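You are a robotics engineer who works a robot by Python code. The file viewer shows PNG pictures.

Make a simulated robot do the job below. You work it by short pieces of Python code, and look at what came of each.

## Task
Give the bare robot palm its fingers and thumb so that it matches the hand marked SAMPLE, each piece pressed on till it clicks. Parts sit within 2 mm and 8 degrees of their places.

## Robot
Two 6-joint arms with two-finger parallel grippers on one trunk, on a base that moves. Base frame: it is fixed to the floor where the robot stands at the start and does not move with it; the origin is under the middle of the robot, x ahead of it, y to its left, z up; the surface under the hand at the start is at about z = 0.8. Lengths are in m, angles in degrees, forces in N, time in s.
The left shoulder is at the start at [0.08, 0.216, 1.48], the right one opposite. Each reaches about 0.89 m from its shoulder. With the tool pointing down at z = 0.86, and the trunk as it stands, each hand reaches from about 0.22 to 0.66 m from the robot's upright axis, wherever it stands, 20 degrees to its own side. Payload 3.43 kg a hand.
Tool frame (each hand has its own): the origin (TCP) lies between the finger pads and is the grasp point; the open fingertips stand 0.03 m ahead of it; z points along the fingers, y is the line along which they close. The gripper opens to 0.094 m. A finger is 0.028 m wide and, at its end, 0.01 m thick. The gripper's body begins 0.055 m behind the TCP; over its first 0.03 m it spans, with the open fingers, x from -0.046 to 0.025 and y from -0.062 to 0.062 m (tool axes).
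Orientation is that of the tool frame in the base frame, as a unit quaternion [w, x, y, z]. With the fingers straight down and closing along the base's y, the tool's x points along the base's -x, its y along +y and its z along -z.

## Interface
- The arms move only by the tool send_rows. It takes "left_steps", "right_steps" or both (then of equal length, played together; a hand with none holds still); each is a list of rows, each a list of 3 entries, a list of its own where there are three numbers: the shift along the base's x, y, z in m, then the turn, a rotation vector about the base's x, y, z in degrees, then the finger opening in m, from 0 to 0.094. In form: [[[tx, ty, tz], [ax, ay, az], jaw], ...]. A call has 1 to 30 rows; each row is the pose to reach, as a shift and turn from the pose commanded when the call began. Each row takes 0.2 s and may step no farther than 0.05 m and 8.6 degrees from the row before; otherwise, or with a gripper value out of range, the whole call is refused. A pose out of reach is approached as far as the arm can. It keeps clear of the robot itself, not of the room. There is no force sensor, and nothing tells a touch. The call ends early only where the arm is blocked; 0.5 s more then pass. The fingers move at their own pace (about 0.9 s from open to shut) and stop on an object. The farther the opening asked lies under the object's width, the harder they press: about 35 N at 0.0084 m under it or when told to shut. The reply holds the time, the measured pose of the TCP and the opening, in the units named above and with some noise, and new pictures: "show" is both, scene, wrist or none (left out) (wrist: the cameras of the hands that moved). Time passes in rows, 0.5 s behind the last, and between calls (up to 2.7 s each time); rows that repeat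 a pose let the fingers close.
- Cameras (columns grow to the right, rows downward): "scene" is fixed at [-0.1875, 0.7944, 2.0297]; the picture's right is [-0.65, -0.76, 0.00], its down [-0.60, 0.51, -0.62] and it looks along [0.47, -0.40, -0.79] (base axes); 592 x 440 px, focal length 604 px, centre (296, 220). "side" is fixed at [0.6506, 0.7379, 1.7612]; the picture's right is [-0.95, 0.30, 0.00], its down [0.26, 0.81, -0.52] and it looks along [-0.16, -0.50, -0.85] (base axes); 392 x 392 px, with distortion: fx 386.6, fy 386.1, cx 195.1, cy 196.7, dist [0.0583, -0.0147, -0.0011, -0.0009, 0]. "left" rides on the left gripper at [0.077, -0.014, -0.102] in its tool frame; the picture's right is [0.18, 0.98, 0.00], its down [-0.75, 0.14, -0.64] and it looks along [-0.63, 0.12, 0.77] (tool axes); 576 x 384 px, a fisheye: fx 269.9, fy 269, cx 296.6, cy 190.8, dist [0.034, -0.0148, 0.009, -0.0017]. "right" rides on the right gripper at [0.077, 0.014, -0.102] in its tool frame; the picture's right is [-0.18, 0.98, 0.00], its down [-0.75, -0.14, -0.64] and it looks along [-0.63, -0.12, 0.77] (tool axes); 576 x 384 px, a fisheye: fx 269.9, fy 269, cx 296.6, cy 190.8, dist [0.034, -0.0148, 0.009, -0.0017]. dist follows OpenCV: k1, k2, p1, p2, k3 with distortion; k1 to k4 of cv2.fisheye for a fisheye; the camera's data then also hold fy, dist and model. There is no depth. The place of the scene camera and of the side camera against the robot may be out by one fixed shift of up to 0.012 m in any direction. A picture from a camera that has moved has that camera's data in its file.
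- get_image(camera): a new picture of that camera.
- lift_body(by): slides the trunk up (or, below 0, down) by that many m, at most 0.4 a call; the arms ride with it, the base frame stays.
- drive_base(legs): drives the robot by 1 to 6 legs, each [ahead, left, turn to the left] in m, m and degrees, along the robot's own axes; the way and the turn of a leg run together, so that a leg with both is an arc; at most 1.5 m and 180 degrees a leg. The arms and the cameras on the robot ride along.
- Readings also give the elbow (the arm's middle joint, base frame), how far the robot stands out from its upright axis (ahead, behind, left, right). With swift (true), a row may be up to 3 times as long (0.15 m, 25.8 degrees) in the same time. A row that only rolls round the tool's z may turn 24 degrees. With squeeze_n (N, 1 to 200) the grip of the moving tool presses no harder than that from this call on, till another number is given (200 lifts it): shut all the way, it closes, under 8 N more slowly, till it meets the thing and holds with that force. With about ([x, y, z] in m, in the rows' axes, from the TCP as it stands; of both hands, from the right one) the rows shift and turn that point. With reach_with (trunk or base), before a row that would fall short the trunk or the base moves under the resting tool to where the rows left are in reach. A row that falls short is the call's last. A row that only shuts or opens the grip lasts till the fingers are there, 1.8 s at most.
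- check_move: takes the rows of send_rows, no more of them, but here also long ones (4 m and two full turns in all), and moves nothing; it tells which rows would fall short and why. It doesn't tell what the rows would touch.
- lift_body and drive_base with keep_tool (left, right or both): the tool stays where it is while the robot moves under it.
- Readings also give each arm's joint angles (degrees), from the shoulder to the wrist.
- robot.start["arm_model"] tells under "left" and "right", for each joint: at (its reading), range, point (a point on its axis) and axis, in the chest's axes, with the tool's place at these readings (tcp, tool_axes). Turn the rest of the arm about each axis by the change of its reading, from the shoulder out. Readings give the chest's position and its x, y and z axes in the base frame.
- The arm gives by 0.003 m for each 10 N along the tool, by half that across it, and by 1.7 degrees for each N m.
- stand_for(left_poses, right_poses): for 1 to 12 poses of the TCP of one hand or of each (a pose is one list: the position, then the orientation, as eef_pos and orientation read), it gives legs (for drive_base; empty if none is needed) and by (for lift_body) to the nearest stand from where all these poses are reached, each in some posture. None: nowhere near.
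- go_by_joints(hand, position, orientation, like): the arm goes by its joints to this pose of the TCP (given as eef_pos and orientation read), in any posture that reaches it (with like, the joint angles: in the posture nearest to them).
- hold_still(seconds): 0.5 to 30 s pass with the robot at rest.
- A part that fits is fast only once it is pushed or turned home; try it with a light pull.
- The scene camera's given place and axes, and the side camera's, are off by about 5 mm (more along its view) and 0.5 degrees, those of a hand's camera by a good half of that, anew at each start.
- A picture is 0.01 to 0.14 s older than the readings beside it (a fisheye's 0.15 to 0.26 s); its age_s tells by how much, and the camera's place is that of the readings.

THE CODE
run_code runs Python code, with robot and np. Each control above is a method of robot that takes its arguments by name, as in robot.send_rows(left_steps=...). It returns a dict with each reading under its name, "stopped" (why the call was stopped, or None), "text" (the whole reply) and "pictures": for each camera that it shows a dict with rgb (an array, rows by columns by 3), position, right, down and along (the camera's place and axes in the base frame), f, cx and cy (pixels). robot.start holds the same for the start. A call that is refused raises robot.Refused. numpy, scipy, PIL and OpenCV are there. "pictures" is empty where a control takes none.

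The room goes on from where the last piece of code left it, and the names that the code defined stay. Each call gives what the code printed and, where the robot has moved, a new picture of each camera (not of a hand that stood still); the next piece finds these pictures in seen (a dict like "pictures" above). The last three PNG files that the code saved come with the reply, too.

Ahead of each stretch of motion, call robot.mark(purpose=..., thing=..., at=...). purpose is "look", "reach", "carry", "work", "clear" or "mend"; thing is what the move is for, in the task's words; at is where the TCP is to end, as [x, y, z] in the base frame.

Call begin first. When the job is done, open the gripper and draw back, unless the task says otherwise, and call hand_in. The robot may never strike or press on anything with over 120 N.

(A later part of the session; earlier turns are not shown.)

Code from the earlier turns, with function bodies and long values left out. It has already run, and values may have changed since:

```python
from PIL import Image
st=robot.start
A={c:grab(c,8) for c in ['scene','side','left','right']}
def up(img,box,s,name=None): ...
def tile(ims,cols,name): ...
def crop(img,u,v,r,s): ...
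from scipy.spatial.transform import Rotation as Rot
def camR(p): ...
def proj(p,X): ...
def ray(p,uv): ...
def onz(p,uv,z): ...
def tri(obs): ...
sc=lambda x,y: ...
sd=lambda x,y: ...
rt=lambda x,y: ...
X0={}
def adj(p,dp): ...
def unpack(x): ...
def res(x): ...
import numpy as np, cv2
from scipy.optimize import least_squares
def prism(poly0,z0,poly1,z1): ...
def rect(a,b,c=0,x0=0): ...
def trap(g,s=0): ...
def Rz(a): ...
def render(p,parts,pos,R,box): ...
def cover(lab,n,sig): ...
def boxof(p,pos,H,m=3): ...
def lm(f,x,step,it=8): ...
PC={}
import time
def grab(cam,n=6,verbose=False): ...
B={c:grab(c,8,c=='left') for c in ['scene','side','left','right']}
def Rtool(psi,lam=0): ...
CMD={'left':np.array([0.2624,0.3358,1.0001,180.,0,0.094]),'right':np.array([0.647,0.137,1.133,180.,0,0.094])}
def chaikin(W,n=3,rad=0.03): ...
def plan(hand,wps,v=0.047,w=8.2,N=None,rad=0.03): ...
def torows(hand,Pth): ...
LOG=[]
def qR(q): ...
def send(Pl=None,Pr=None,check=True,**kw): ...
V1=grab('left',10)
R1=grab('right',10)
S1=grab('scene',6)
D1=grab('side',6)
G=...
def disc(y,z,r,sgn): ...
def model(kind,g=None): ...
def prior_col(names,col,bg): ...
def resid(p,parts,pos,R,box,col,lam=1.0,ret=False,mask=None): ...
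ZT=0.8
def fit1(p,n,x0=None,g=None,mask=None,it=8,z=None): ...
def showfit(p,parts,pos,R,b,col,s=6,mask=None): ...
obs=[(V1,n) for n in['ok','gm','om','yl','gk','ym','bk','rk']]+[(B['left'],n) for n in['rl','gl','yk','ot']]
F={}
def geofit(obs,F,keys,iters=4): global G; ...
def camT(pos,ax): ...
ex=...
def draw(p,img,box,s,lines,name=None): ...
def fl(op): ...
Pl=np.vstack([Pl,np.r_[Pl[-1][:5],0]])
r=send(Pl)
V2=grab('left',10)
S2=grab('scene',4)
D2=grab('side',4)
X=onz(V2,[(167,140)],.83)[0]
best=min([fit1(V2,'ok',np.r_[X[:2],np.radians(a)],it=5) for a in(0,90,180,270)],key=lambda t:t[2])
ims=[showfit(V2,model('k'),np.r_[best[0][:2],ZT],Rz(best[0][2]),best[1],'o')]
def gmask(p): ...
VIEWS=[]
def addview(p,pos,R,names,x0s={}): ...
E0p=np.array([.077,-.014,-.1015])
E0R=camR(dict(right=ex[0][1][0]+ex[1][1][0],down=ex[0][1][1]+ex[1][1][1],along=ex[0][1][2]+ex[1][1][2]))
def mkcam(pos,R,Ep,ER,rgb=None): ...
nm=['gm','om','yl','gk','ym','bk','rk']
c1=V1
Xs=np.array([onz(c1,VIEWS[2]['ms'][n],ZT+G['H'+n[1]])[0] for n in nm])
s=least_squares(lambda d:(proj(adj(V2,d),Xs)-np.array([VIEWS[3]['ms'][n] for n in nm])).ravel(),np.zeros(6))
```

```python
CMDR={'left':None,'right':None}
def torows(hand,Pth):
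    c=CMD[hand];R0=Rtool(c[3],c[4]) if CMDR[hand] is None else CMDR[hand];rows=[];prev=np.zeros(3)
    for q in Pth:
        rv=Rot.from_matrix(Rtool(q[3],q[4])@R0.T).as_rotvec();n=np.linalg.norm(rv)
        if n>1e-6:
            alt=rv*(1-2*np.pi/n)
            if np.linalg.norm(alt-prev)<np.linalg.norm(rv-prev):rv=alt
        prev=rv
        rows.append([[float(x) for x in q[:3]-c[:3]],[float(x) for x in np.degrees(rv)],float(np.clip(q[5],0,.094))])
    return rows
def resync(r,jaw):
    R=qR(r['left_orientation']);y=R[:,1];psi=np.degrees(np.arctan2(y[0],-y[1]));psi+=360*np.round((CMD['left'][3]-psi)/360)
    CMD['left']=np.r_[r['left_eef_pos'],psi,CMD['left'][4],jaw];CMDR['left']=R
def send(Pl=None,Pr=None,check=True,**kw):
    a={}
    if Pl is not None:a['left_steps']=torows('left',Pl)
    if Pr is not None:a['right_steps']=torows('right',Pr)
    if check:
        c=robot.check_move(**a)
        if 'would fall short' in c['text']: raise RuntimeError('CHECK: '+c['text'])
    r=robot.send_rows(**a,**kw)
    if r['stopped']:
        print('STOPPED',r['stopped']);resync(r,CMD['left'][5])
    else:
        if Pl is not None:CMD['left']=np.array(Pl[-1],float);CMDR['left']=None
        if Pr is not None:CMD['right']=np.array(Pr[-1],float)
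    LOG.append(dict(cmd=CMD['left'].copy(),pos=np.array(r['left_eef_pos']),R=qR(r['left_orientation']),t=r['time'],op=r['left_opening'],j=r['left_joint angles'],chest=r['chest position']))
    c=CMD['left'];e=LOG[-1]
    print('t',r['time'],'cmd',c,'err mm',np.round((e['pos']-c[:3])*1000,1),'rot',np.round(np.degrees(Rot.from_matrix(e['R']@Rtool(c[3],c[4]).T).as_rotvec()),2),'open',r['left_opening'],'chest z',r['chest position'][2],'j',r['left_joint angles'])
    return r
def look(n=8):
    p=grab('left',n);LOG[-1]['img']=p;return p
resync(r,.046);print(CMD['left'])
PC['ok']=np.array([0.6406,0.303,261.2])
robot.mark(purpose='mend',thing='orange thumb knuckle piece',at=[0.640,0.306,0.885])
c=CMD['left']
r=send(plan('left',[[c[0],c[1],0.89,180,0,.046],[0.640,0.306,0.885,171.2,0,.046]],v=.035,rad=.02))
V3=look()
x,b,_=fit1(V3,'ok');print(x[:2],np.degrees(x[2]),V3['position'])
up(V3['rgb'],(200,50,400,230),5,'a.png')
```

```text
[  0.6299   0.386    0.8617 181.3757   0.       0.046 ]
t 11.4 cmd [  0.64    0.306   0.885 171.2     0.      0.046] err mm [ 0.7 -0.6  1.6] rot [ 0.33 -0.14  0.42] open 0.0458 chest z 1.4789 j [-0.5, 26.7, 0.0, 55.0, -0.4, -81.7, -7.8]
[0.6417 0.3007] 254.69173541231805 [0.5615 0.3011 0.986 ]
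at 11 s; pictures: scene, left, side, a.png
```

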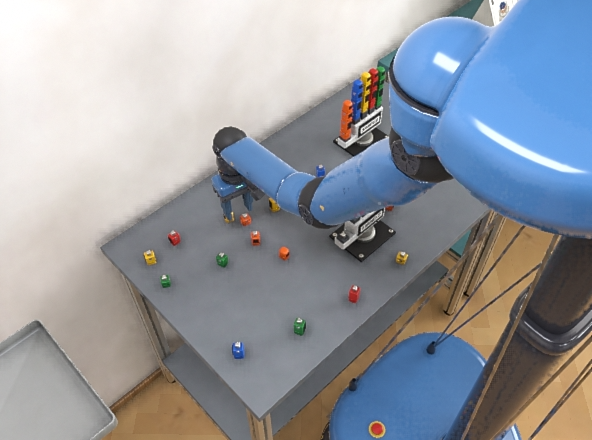

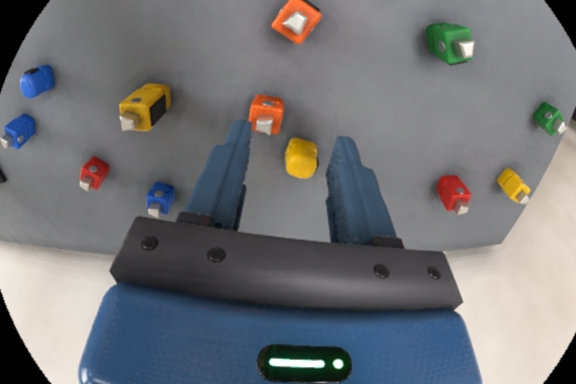

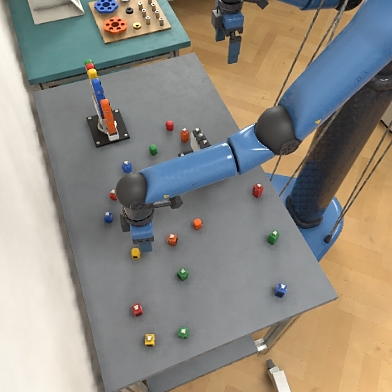

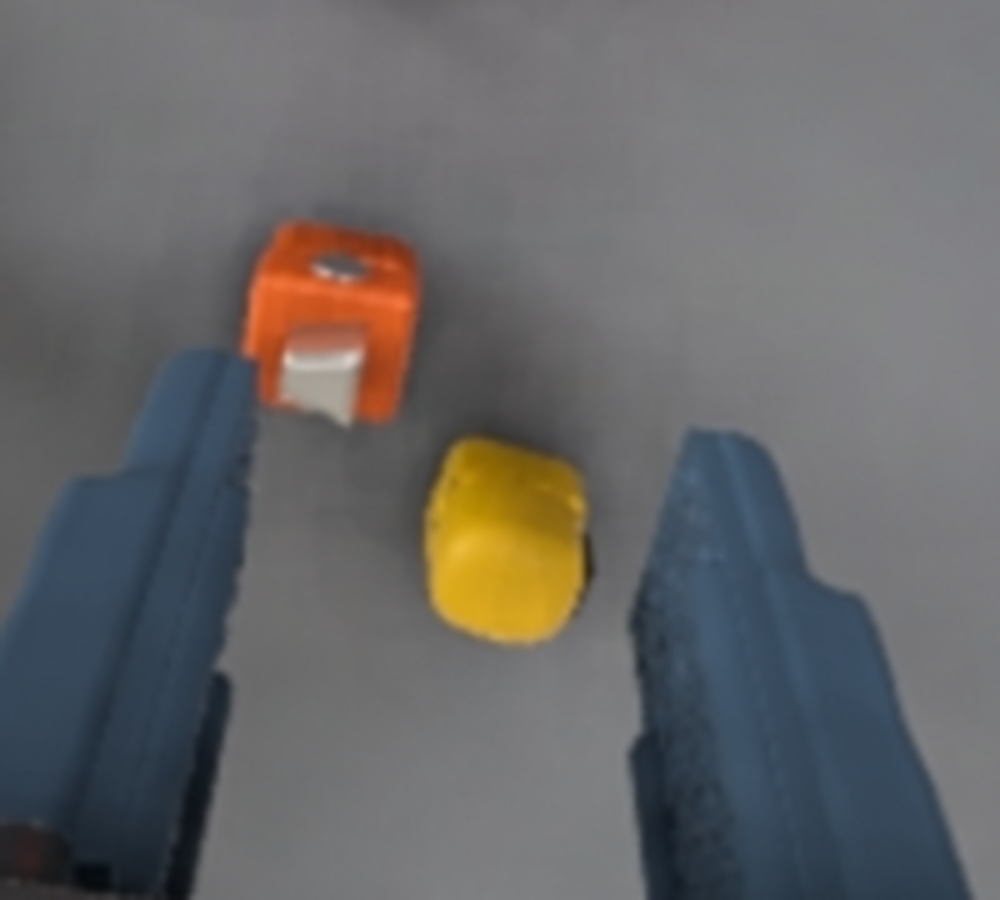

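```python
X=onz(V3,[(264,125)],.83)[0];print(X)
x,b,_=fit1(V3,'ok',np.r_[X[:2],np.radians(258)]);print(x[:2],np.degrees(x[2]))
for n in ['om','yl','gm','yt','rm','gk','ym','rk','bm','bt']:
    xx,bb,_=fit1(V3,n);print(n,xx[:2],np.degrees(xx[2])%360,PC[n])
S3=grab('scene',4);D3=grab('side',4)
tile([up(S2['rgb'],(190,180,300,280),5),up(S3['rgb'],(190,180,300,280),5),showfit(V3,model('k'),np.r_[x[:2],ZT],Rz(x[2]),b,'o')],3,'b.png')
print(V3['age_s'],S3['age_s'],V2['age_s'],S2['age_s'])
```

```text
[0.6379 0.2841 0.83  ]
[0.6391 0.2835] 260.630862247003
om [0.5726 0.3021] 146.72783060530134 [  0.5711   0.3047 147.3066]
yl [0.6263 0.1976] 81.82202620886851 [ 0.6248  0.2002 80.835 ]
gm [0.5744 0.4033] 17.902425039566324 [ 0.5729  0.4057 20.8012]
yt [0.6754 0.3096] 79.23669710390111 [ 0.6745  0.3119 70.8567]
rm [0.7037 0.4547] 94.42142639510413 [ 0.7037  0.4582 91.9901]
gk [0.6131 0.5379] 333.93296241621505 [  0.6125   0.5428 333.7701]
ym [0.6911 0.5309] 71.65180029279988 [ 0.6909  0.5359 73.2489]
rk [0.6921 0.1118] 231.96527676681944 [  0.6916   0.1135 234.2168]
bm [0.6368 0.0275] 333.1874444210474 [  0.6347   0.0312 332.8414]
bt [0.5914 0.0829] 260.8313236148348 [  0.5916   0.0842 260.9305]
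0.191 0.1 0.196 0.105
at 11 s; pictures: b.png
```

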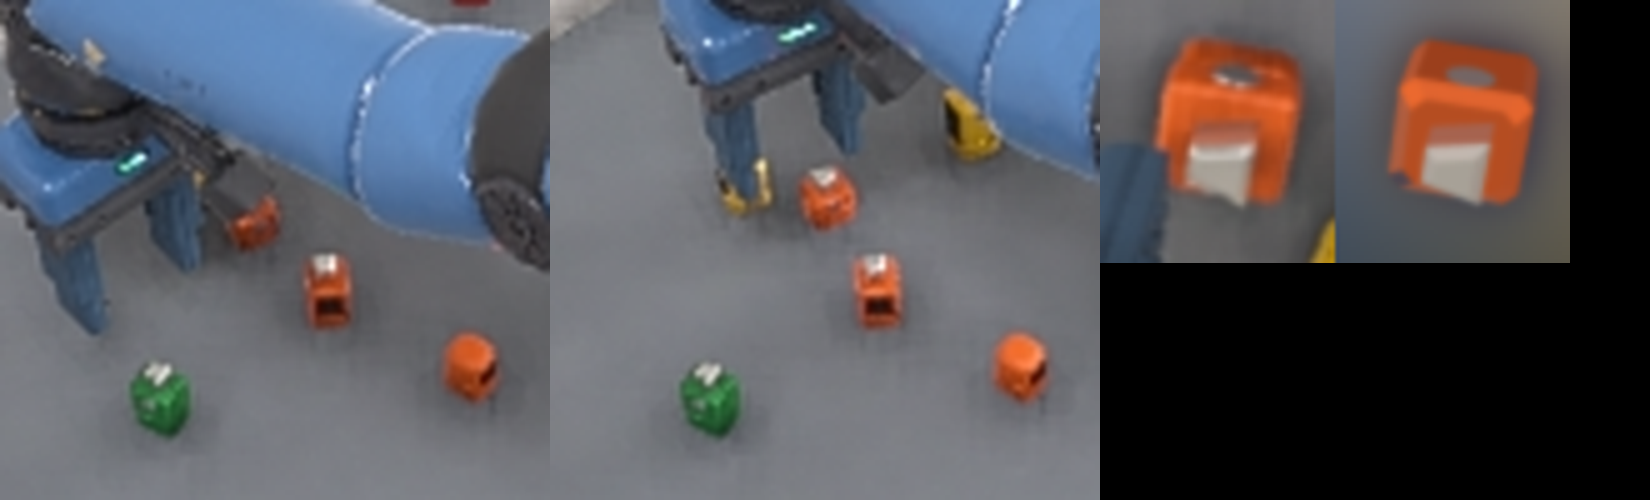

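```python
def plan(hand,wps,v=0.047,w=8.2,N=None,rad=0.03,soft=True):
    W=chaikin([CMD[hand]]+[np.array(x,float) for x in wps],rad=rad)
    d=np.diff(W,axis=0);cost=np.maximum(np.linalg.norm(d[:,:3],axis=1)/v,np.hypot(d[:,3],d[:,4])/w)+1e-9
    s=np.r_[0,np.cumsum(cost)];n=2
    def prof(n):
        a=[.4,.8];e=[.05,.3,.65] if soft else [.3,.7]
        return np.array([min(a[i] if i<len(a) else 1,e[n-1-i] if n-1-i<len(e) else 1) for i in range(n)])
    while prof(n).sum()<s[-1]:n+=1
    n=max(n,N or 1);u=np.cumsum(prof(n));u=u/u[-1]*s[-1]
    return np.stack([np.interp(u,s,W[:,k]) for k in range(6)],1)
Ep=np.array([.077,-.011,-.1012]);ER=E0R.copy()
def look(n=8):
    p=grab('left',n);e=LOG[-1];e['img']=p
    return mkcam(e['pos'],e['R'],Ep,ER,p['rgb'])
robot.mark(purpose='reach',thing='orange thumb knuckle piece',at=[0.640,0.2885,0.868])
r=send(plan('left',[[0.640,0.2885,0.868,170.6,0,.046]],v=.03))
V4=look()
x,b,_=fit1(V4,'ok',np.r_[0.6405,0.288,np.radians(260.6)]);print(x[:2],np.degrees(x[2]),r['left_eef_pos'])
tile([up(V4['rgb'],(200,50,400,230),3),showfit(V4,model('k'),np.r_[x[:2],ZT],Rz(x[2]),b,'o')],2,'a.png')
```

```text
t 12.7 cmd [  0.64     0.2885   0.868  170.6      0.       0.046 ] err mm [ 0.5 -3.3  0.4] rot [ 0.46 -0.04 -0.  ] open 0.0458 chest z 1.4789 j [-2.7, 28.0, 0.0, 49.6, -0.4, -77.7, -6.6]
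[0.6414 0.2866] 258.88681376789293 [0.6405, 0.2852, 0.8684]
at 13 s; pictures: scene, left, side, a.png
```

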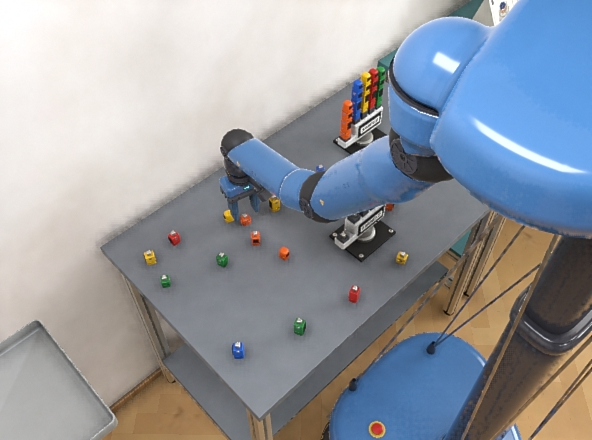

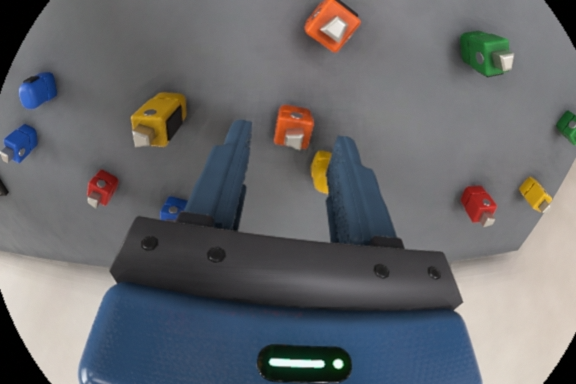

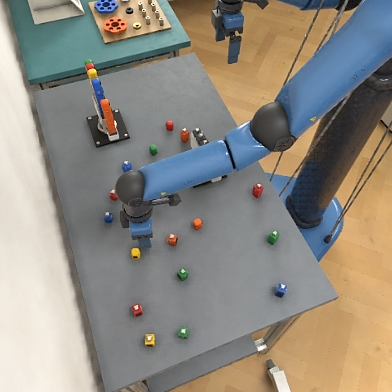

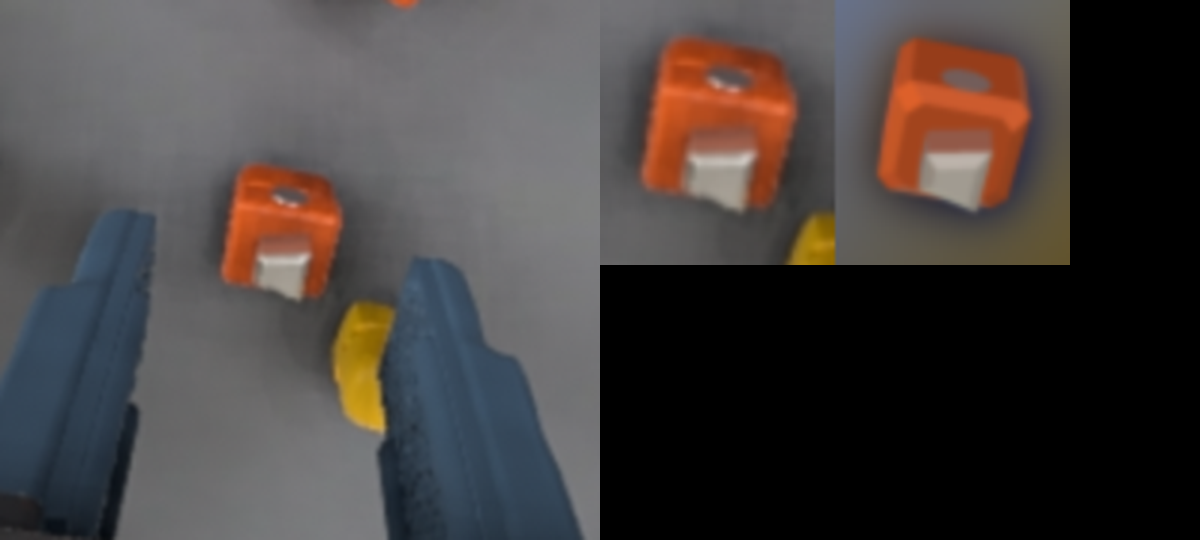

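```python
AM=st['arm_model']['left']
def fk(j,chest,axes=np.eye(3)):
    T=np.eye(4)
    for k in range(7):
        ax=np.array(AM['axis'][k]);
        if np.linalg.norm(ax)<.5: continue
        Rk=Rot.from_rotvec(ax/np.linalg.norm(ax)*np.radians(j[k]-AM['at'][k])).as_matrix();pt=np.array(AM['point'][k])
        Tk=np.eye(4);Tk[:3,:3]=Rk;Tk[:3,3]=pt-Rk@pt;T=T@Tk
    return np.array(chest)+axes@(T[:3,:3]@np.array(AM['tcp'])+T[:3,3]),axes@T[:3,:3]@np.array(AM['tool_axes']).T
for e in LOG:
    p,R=fk(e['j'],e['chest']);Rc=camR(e['img']).T@E0R;pc=e['img']['position']-Rc@E0p
    print('cmd',e['cmd'][:3],'read',np.round((e['pos']-e['cmd'][:3])*1000,1),'fk',np.round((p-e['cmd'][:3])*1000,1),'cam',np.round((pc-e['cmd'][:3])*1000,1))
def meas(p,names):
    out={}
    for n in names:
        x,b,c=fit1(p,n,it=5);out[n]=proj(p,np.r_[x[:2],ZT+G['H'+n[1]]])[0]
    return out
PC['ok']=np.array([0.641,0.2866,260.])
nm=['om','yl','gm','rm','ym','rk','bm','bt','ok']
V3c=mkcam(LOG[2]['pos'],LOG[2]['R'],Ep,ER,V3['rgb'])
m3=meas(V3c,nm);m4=meas(V4,nm)
Xs=np.array([onz(V3c,m3[n],ZT+G['H'+n[1]])[0] for n in nm]);print(Xs)
s=least_squares(lambda d:(proj(adj(V4,d),Xs)-np.array([m4[n] for n in nm])).ravel(),np.zeros(6),loss='soft_l1',f_scale=.3)
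print('V4 correction',s.x[:3]*1000,np.degrees(s.x[3:]),s.fun)
```

```text
cmd [0.6285 0.3843 0.895 ] read [ 0.1  0.1 -0.3] fk [ 2.1 -0.  -0.6] cam [ 1.2 -2.  -1. ]
cmd [0.6285 0.3843 0.895 ] read [  1.4   1.7 -33.3] fk [  2.5   0.4 -33.2] cam [  1.   -0.9 -32.3]
cmd [0.64  0.306 0.885] read [ 0.7 -0.6  1.6] fk [ 1.1  0.3 -0.4] cam [-0.2 -1.6 -0.4]
cmd [0.64   0.2885 0.868 ] read [ 0.5 -3.3  0.4] fk [ 0.8 -1.6 -0.8] cam [-0.1 -3.4  0.4]
[[0.5741 0.306  0.8281]
 [0.6285 0.2003 0.8384]
 [0.5759 0.4081 0.8281]
 [0.7063 0.4603 0.8281]
 [0.6935 0.5369 0.8281]
 [0.6952 0.1135 0.8209]
 [0.6395 0.0281 0.8281]
 [0.5913 0.0843 0.824 ]
 [0.6412 0.2872 0.8209]]
V4 correction [-0.9941  0.653   0.4237] [-0.112  -0.1788  0.1055] [-0.1811 -0.1748  0.0513 -0.1034  0.0248  0.3254  0.2155 -0.0475 -0.1154  0.0135 -0.1001 -0.125  -0.2064  0.0257  0.215   0.3056  0.1026 -0.0003]
at 13 s; pictures: none, as the robot has not moved
```

```python
c=CMD['left'];CMDR['left']=Rot.from_rotvec(np.radians([.37,-.09,.1])).as_matrix()@Rtool(c[3],c[4])
robot.mark(purpose='reach',thing='orange thumb knuckle piece',at=[0.641,0.287,0.835])
Pl=plan('left',[[0.6409,0.2895,0.835,170,0,.046]],v=.02)
Pl=np.vstack([Pl,np.r_[Pl[-1][:5],0]])
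r=send(Pl)
V5=look(10)
up(V5['rgb'],(220,80,370,230),7,'a.png')
```

```text
t 14.9 cmd [  0.6409   0.2895   0.835  170.       0.       0.    ] err mm [-0.7 -2.7  0.5] rot [-0.11  0.01  0.13] open 0.0213 chest z 1.4789 j [-2.4, 32.1, 0.0, 36.2, 0.1, -68.2, -7.5]
at 15 s; pictures: scene, left, side, a.png
```

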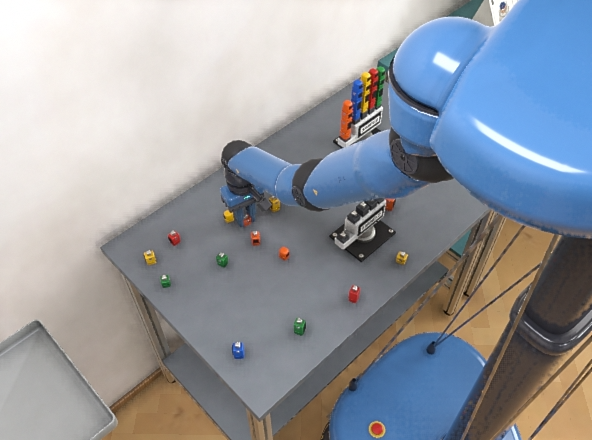

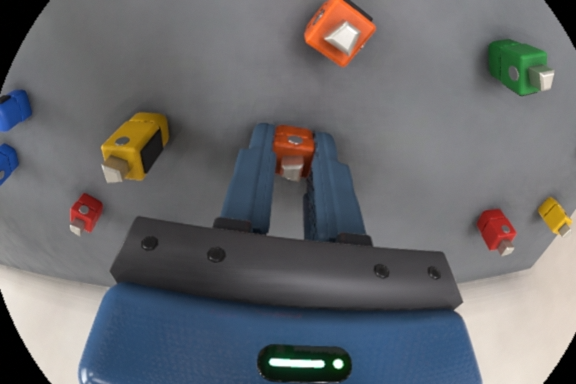

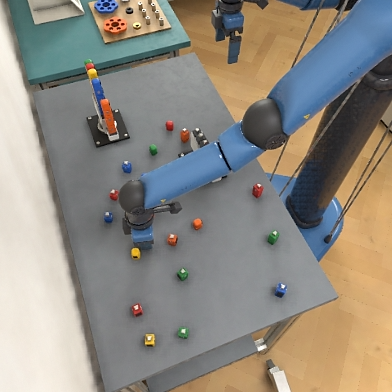

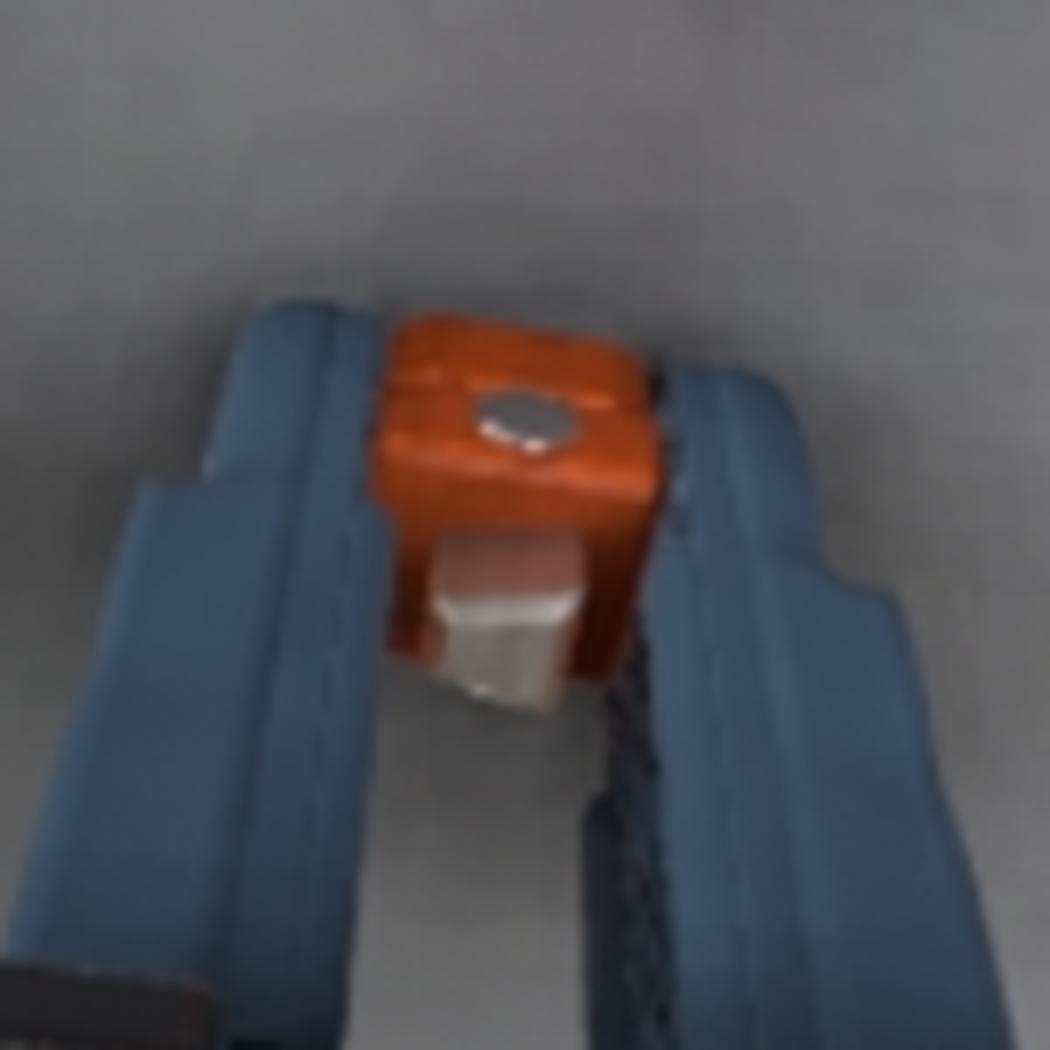

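```python
CMD['left'][1]-=0.002
robot.mark(purpose='carry',thing='orange thumb knuckle piece',at=[0.404,0.169,0.9455])
c=CMD['left']
r=send(plan('left',[[c[0],c[1],0.90,160,0,0],[0.50,0.215,0.955,115,0,0],[0.404,0.169,0.9455,93.5,0,0]],rad=.04))
V6=look(12)
up(V6['rgb'],(200,50,400,250),6,'a.png')
```

```text
t 18.0 cmd [ 0.404   0.169   0.9455 93.5     0.      0.    ] err mm [-0.5  1.   0.9] rot [-0.    0.16  0.15] open 0.0213 chest z 1.4789 j [-27.4, -8.3, 0.0, 111.3, 0.1, -103.2, -58.8]
at 18 s; pictures: scene, left, side, a.png
```

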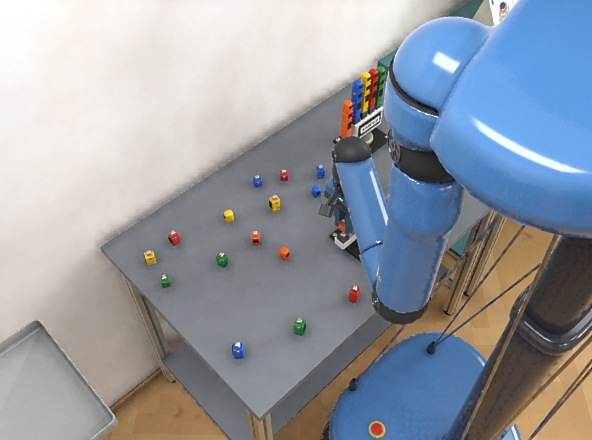

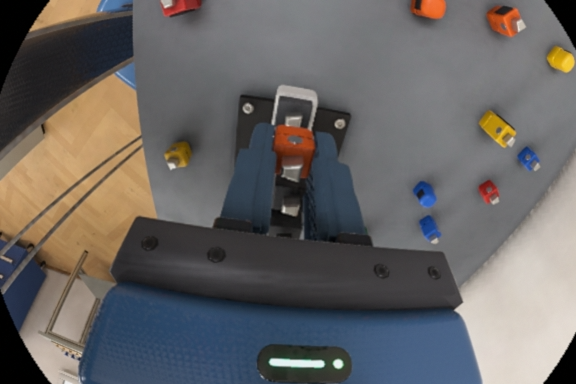

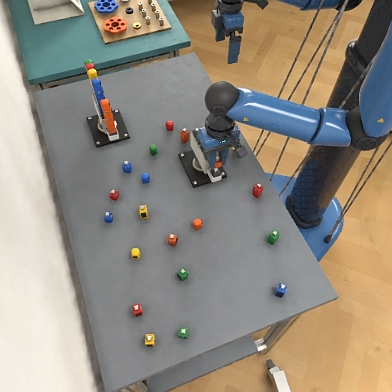

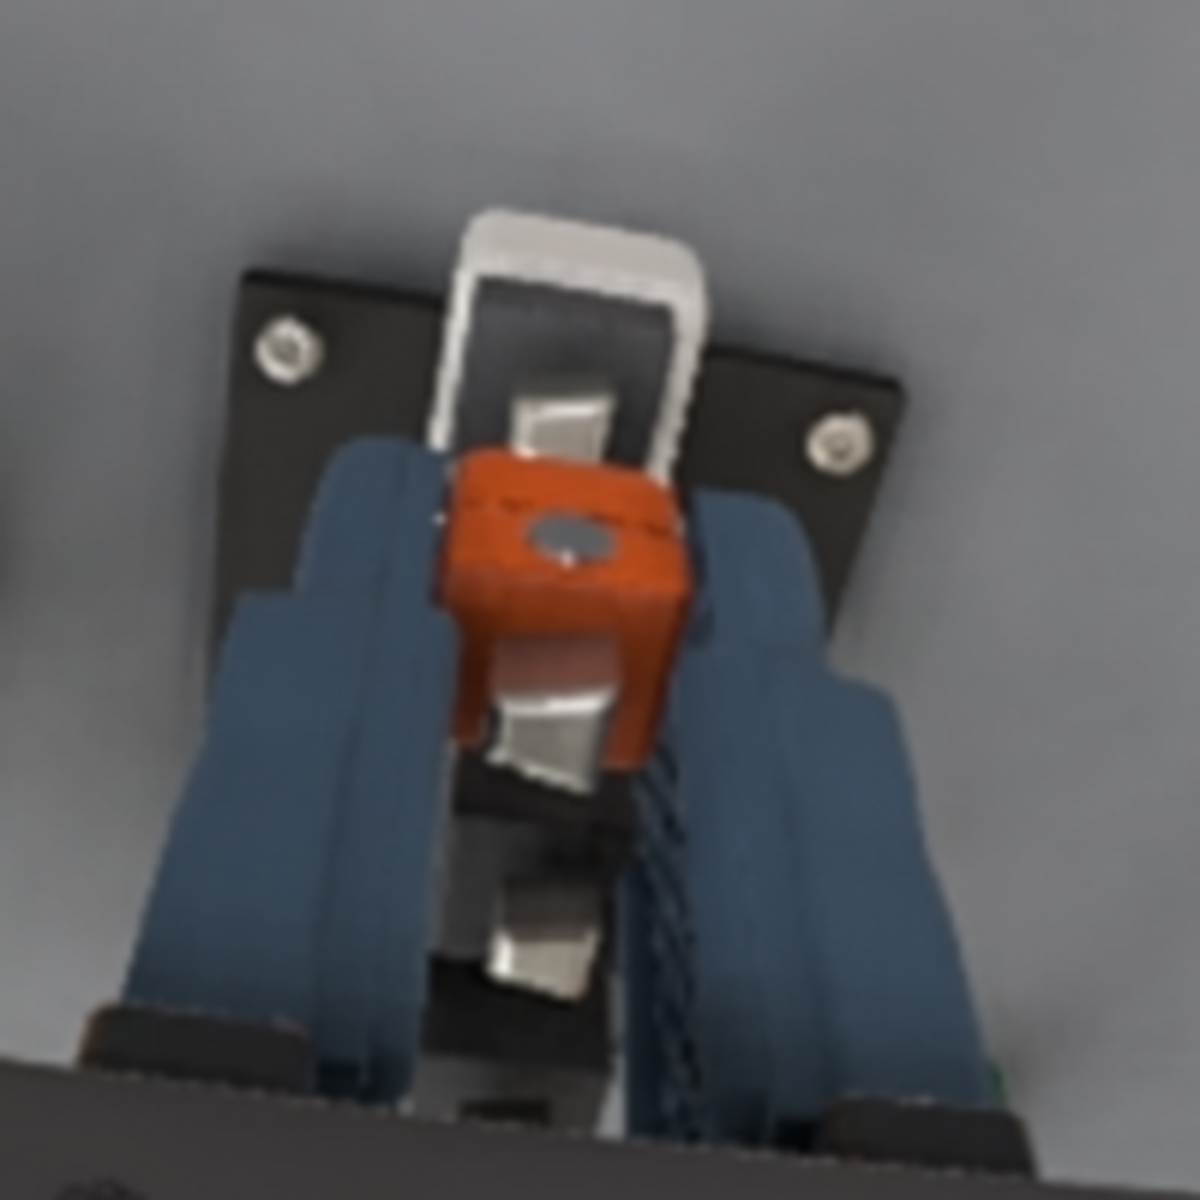

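```python
G.update(a=.011,b=.010,c=.0015,bc=.0015,Hk=.020,Hm=.028,Hl=.038,Ht=.024,hp=.0097,ch=.0016,c2=.0035,hs=.0095,pinz=.0055,pinr=.004,Hd=.006)
def model(kind,g=None):
    g=g or G;H=g['H'+kind];parts=[]
    r=rect(g['a'],g['b'],g['c']);r2=rect(g['a']-g['bc'],g['b']-g['bc'],g['c'])
    if kind=='d':
        r=rect(g.get('da',.011),g.get('db',.010),.0005);parts.append(('body',)+prism(r,0,r,H))
    else:
        rl=rect(g['a'],g['b'],g['c2']);parts.append(('low',)+prism(rl,0,rl,g['hs']))
        if kind=='t':
            r=rect(g['a'],g['b'],g.get('tcc',.003))
            parts.append(('body',)+prism(r,g['hs'],r,H-g['th']));parts.append(('cap',)+prism(r,H-g['th'],rect(g['a']-g['tc'],g['b']-g['tc'],g.get('tcc',.003)),H))
        else:
            parts.append(('body',)+prism(r,g['hs'],r,H-g['bc']));parts.append(('cap',)+prism(r,H-g['bc'],r2,H))
            parts.append(('pinA',)+disc(g['b']+.0005,H-g['pinz'],g['pinr'],1));parts.append(('pinB',)+disc(-g['b']-.0005,H-g['pinz'],g['pinr'],-1))
    if kind!='t':
        parts.append(('peg',)+prism(trap(g),H,trap(g),H+g['hp']-g['ch']));parts.append(('pgc',)+prism(trap(g),H+g['hp']-g['ch'],trap(g,g['ch']),H+g['hp']))
    if kind in 'lmt':
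        q=rect(g['padt']/2,g['tw'] if kind=='t' else g['padw'],0,g['a']+g['padt']/2)
        parts.append(('pad',)+prism(q,g[kind+'0'],q,g[kind+'1']))
    return parts
def hull(m,p,X,val,grow=0):
    h=cv2.convexHull(np.round(proj(p,X)*16).astype(np.int32));cv2.fillConvexPoly(m,h,val,8,4)
    if grow: cv2.polylines(m,[h],True,val,2*grow+1,8,4)
def boxpts(x,y,z): return np.array([[a,b,c] for a in x for b in y for c in z])
def fmask(op,grow=1):
    m=np.ones((384,576),np.uint8);c=camT(Ep,ER)
    for sg in(1,-1):
        for z0,z1,t in[(.03,.015,.011),(.015,.0,.011),(.003,-.015,.017),(-.015,-.035,.018),(-.035,-.06,.019)]:
            hull(m,c,boxpts([-.0135,.0135],[sg*op/2,sg*(op/2+t)],[z0,z1]),0,grow)
    cv2.fillPoly(m,[np.array([(132,210),(300,232),(452,243),(475,310),(485,383),(70,383),(100,275)])],0)
    yy,xx=np.mgrid[0:384,0:576];m[np.hypot(xx-296.6,yy-190.8)>288]=0
    return m
def allV(parts): return np.vstack([V for _,V,_ in parts])
def nearmask(p,parts,pos,R,grow=4):
    m=np.zeros(p['rgb'].shape[:2],np.uint8);hull(m,p,allV(parts)@R.T+pos,1,grow);return m
def mbox(m):
    ys,xs=np.nonzero(m);return (int(xs.min()),int(ys.min()),int(xs.max())+1,int(ys.max())+1)
def fitp(p,n,x0,z,mask=None,freez=False,grow=4,it=6,fixyaw=False,g=None,R0=np.eye(3)):
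    parts=model(n[1],g);x=np.r_[x0[:2],np.radians(x0[2]),z];free=[0,1]+([] if fixyaw else [2])+([3] if freez else [])
    stp=np.array([.0002,.0002,.02,.0004])
    for rep in range(2):
        m=nearmask(p,parts,x[[0,1,3]],R0@Rz(x[2]),grow+(3 if rep==0 and grow>2 else 0));b=mbox(m)
        if mask is not None:m=m*mask
        def f(y):
            xx=x.copy();xx[free]=y;return resid(p,parts,xx[[0,1,3]],R0@Rz(xx[2]),b,n[0],mask=m)
        y,c=lm(f,x[free],stp[free],it);x[free]=y
    return dict(x=np.r_[x[:2],np.degrees(x[2])%360],z=x[3],rms=np.sqrt(c/(3*m.sum()+1)),b=b,m=m,parts=parts,R=R0@Rz(x[2]),pos=x[[0,1,3]],p=p,n=n,npx=int(m.sum()))
def show(f):
    b=f['b'];p=f['p'];m=resid(p,f['parts'],f['pos'],f['R'],b,f['n'][0],ret=True,mask=f['m']);I=p['rgb'][b[1]:b[3],b[0]:b[2]]
    mm=f['m'][b[1]:b[3],b[0]:b[2],None];o=np.hstack([I,(np.clip(m,0,255)*mm).astype(np.uint8)]);s=min(470/o.shape[1],300/o.shape[0])
    return Image.fromarray(o).resize((int(o.shape[1]*s),int(o.shape[0]*s)),Image.BICUBIC)
for n in PC:
    if n!='ok': PC[n][:2]+=[.002,.001]
PC['bt'][2]=171;PC['ot'][2]=190
def visible(p,op,n,pos=None):
    pos=np.r_[PC[n][:2],ZT] if pos is None else pos
    c=(pos-p['position'])@camR(p).T
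    if c[2]<0.03:return False
    m=nearmask(p,model(n[1]),pos,Rz(np.radians(PC[n][2])),1)
    if m.sum()<150 or m[0].any() or m[:,0].any() or m[:,-1].any():return False
    return (m*fmask(op)).sum()/m.sum()>.93
LV=[dict(img=A['left'],pos=np.array(st['left_eef_pos']),R=qR(st['left_orientation']),op=.0938),dict(img=B['left'],pos=np.array([0.2634,0.3374,1.0001]),R=qR([0.001,0,1,0]),op=.0938)]+[LOG[i] for i in(0,2,3,4,5)]
t0=time.time();ims=[]
for k,e in enumerate(LV):
    p=mkcam(e['pos'],e['R'],Ep,ER,e['img']['rgb']);e['ms']={};fm=fmask(e['op'])
    for n in PC:
        if n=='ok' and k not in(3,4):continue
        if k<2 and n not in('rl','yk','bl','gl','ot'):continue
        if visible(p,e['op'],n):
            f=fitp(p,n,PC[n],ZT,fm,it=4);e['ms'][n]=proj(p,f['pos']+[0,0,G['H'+n[1]]])[0];e.setdefault('yaw',{})[n]=f['x'][2]
            if k==6:ims.append(show(f));print(n,f['x'],f['rms'])
    print(k,list(e['ms']))
tile(ims,3,'a.png');print(time.time()-t0)
Image.fromarray((V6['rgb']*(0.5+0.5*fmask(.0213)[...,None])).astype(np.uint8)).resize((1152,768)).save('b.png')
```

```text
0 ['rl', 'yk']
1 ['rl', 'yk', 'gl']
2 ['bk', 'rk', 'yl', 'ym', 'gk', 'gm']
3 ['rk', 'rm', 'yl', 'ym', 'yt', 'gk', 'gm']
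4 ['rk', 'rm', 'yl', 'ym', 'ok', 'gm']
5 ['rk', 'rm', 'yl', 'gm']
bk [  0.7195   0.1843 254.1179] 7.881552105699396
bt [  0.5925   0.0874 165.0638] 10.432626637915314
rk [  0.6888   0.1176 233.7177] 7.110104532828917
yk [ 0.2971  0.0712 23.187 ] 12.515503766643958
yl [ 0.6241  0.2027 81.4613] 9.352995203280061
om [  0.5721   0.3066 145.0232] 8.581160972542847
6 ['bk', 'bt', 'rk', 'yk', 'yl', 'om']
25.133307218551636
at 18 s; pictures: a.png, b.png
```

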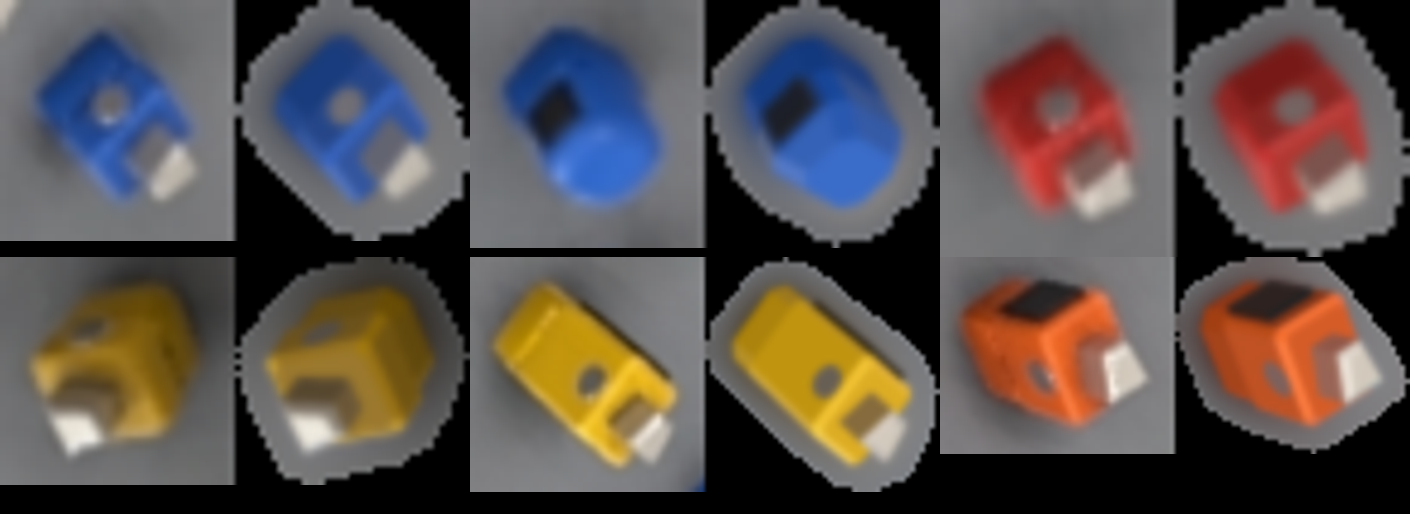

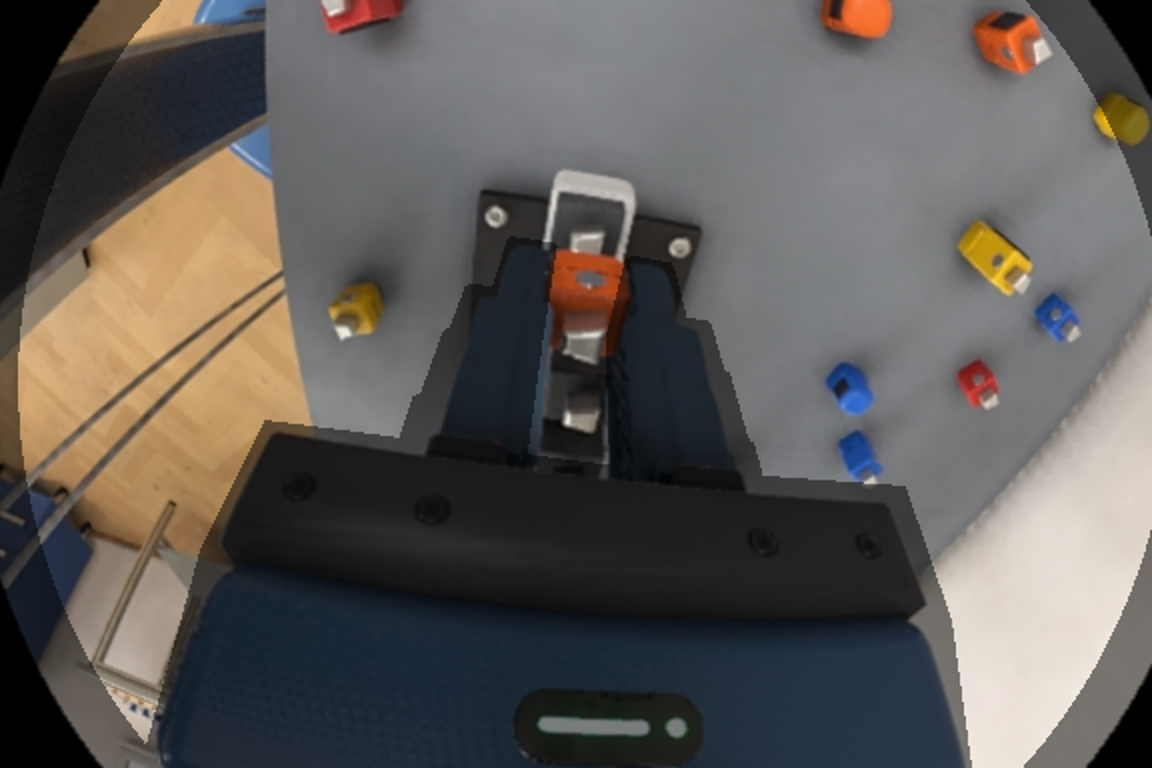

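```python
PEG={i:np.array(X0['P%d'%i])+[.001,.002,.002] for i in range(5)}  # peg top centres
PHI=183.5
def fitpeg(p,i,mask=None,grow=2,X=None):
    X=PEG[i] if X is None else X
    parts=model('d');pegparts=[q for q in parts if q[0] in('peg','pgc')];z=X[2]-G['hp']-G['Hd'];R=Rz(np.radians(PHI));x=X[:2].copy()
    # coarse search then refine
    m=nearmask(p,pegparts,np.r_[x,z],R,grow+4);b=mbox(m)
    if mask is not None:m=m*mask
    f=lambda y:resid(p,pegparts,np.r_[y,z],R,b,'d',mask=m)
    cs=[(np.sum(f(x+[dx,dy])**2),dx,dy) for dx in np.arange(-.006,.0061,.0015) for dy in np.arange(-.006,.0061,.0015)]
    x=x+min(cs)[1:]
    m=nearmask(p,pegparts,np.r_[x,z],R,grow);b=mbox(m)
    if mask is not None:m=m*mask
    x,c=lm(f,x,[.0002,.0002],8)
    return dict(top=np.r_[x,X[2]],b=b,m=m,parts=pegparts,R=R,pos=np.r_[x,z],p=p,n='dd',rms=np.sqrt(c/3/m.sum()))
ims=[];PM={}
e=LV[1];p=mkcam(e['pos'],e['R'],Ep,ER,e['img']['rgb'])
for i in(1,2,3,4):
    f=fitpeg(p,i);ims.append(show(f));e['ms']['P%d'%i]=proj(p,f['top'])[0];print('B',i,f['top'],f['rms'])
heldm=fmask(.0213);cv2.fillPoly(heldm,[np.array([(274,124),(281,123),(308,126),(316,133),(312,180),(300,184),(274,176)])],0)
e=LV[6]
for i in(0,1):
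    f=fitpeg(V6,i,heldm);ims.append(show(f));e['ms']['P%d'%i]=proj(V6,f['top'])[0];print('V6',i,f['top'],f['rms'])
RV=[dict(img=A['right'],names=['bm','bt','rk','yl','yt','om','gm','rm','gt']),dict(img=B['right'],names=['bm','bt','rk','bk','yl','yt','rm','ym','gk']),dict(img=R1,names=['yk','rl','rt','gm'])]
for e in RV:
    e['ms']={}
    for n in e['names']:
        f=fitp(e['img'],n,PC[n],ZT,it=4);e['ms'][n]=proj(e['img'],f['pos']+[0,0,G['H'+n[1]]])[0]
for i in(0,1,2,3):
    f=fitpeg(R1,i);ims.append(show(f));RV[2]['ms']['P%d'%i]=proj(R1,f['top'])[0];print('R1',i,f['top'],f['rms'])
tile(ims,3,'a.png')
```

```text
B 1 [0.4166 0.1313 0.9248] 15.814400363371075
B 2 [0.4202 0.1002 0.9314] 17.904742892262856
B 3 [0.4232 0.0695 0.9267] 13.75302967714419
B 4 [0.4217 0.0429 0.9187] 10.711257795960996
V6 0 [0.404  0.1671 0.885 ] 14.097045034566177
V6 1 [0.4125 0.1296 0.9248] 11.533800291587488
R1 0 [0.4032 0.1738 0.885 ] 19.572179231985846
R1 1 [0.413  0.1344 0.9248] 13.499110690614495
R1 2 [0.4162 0.1069 0.9314] 9.273662225920676
R1 3 [0.4188 0.0786 0.9267] 12.218264889591508
at 18 s; pictures: a.png
```

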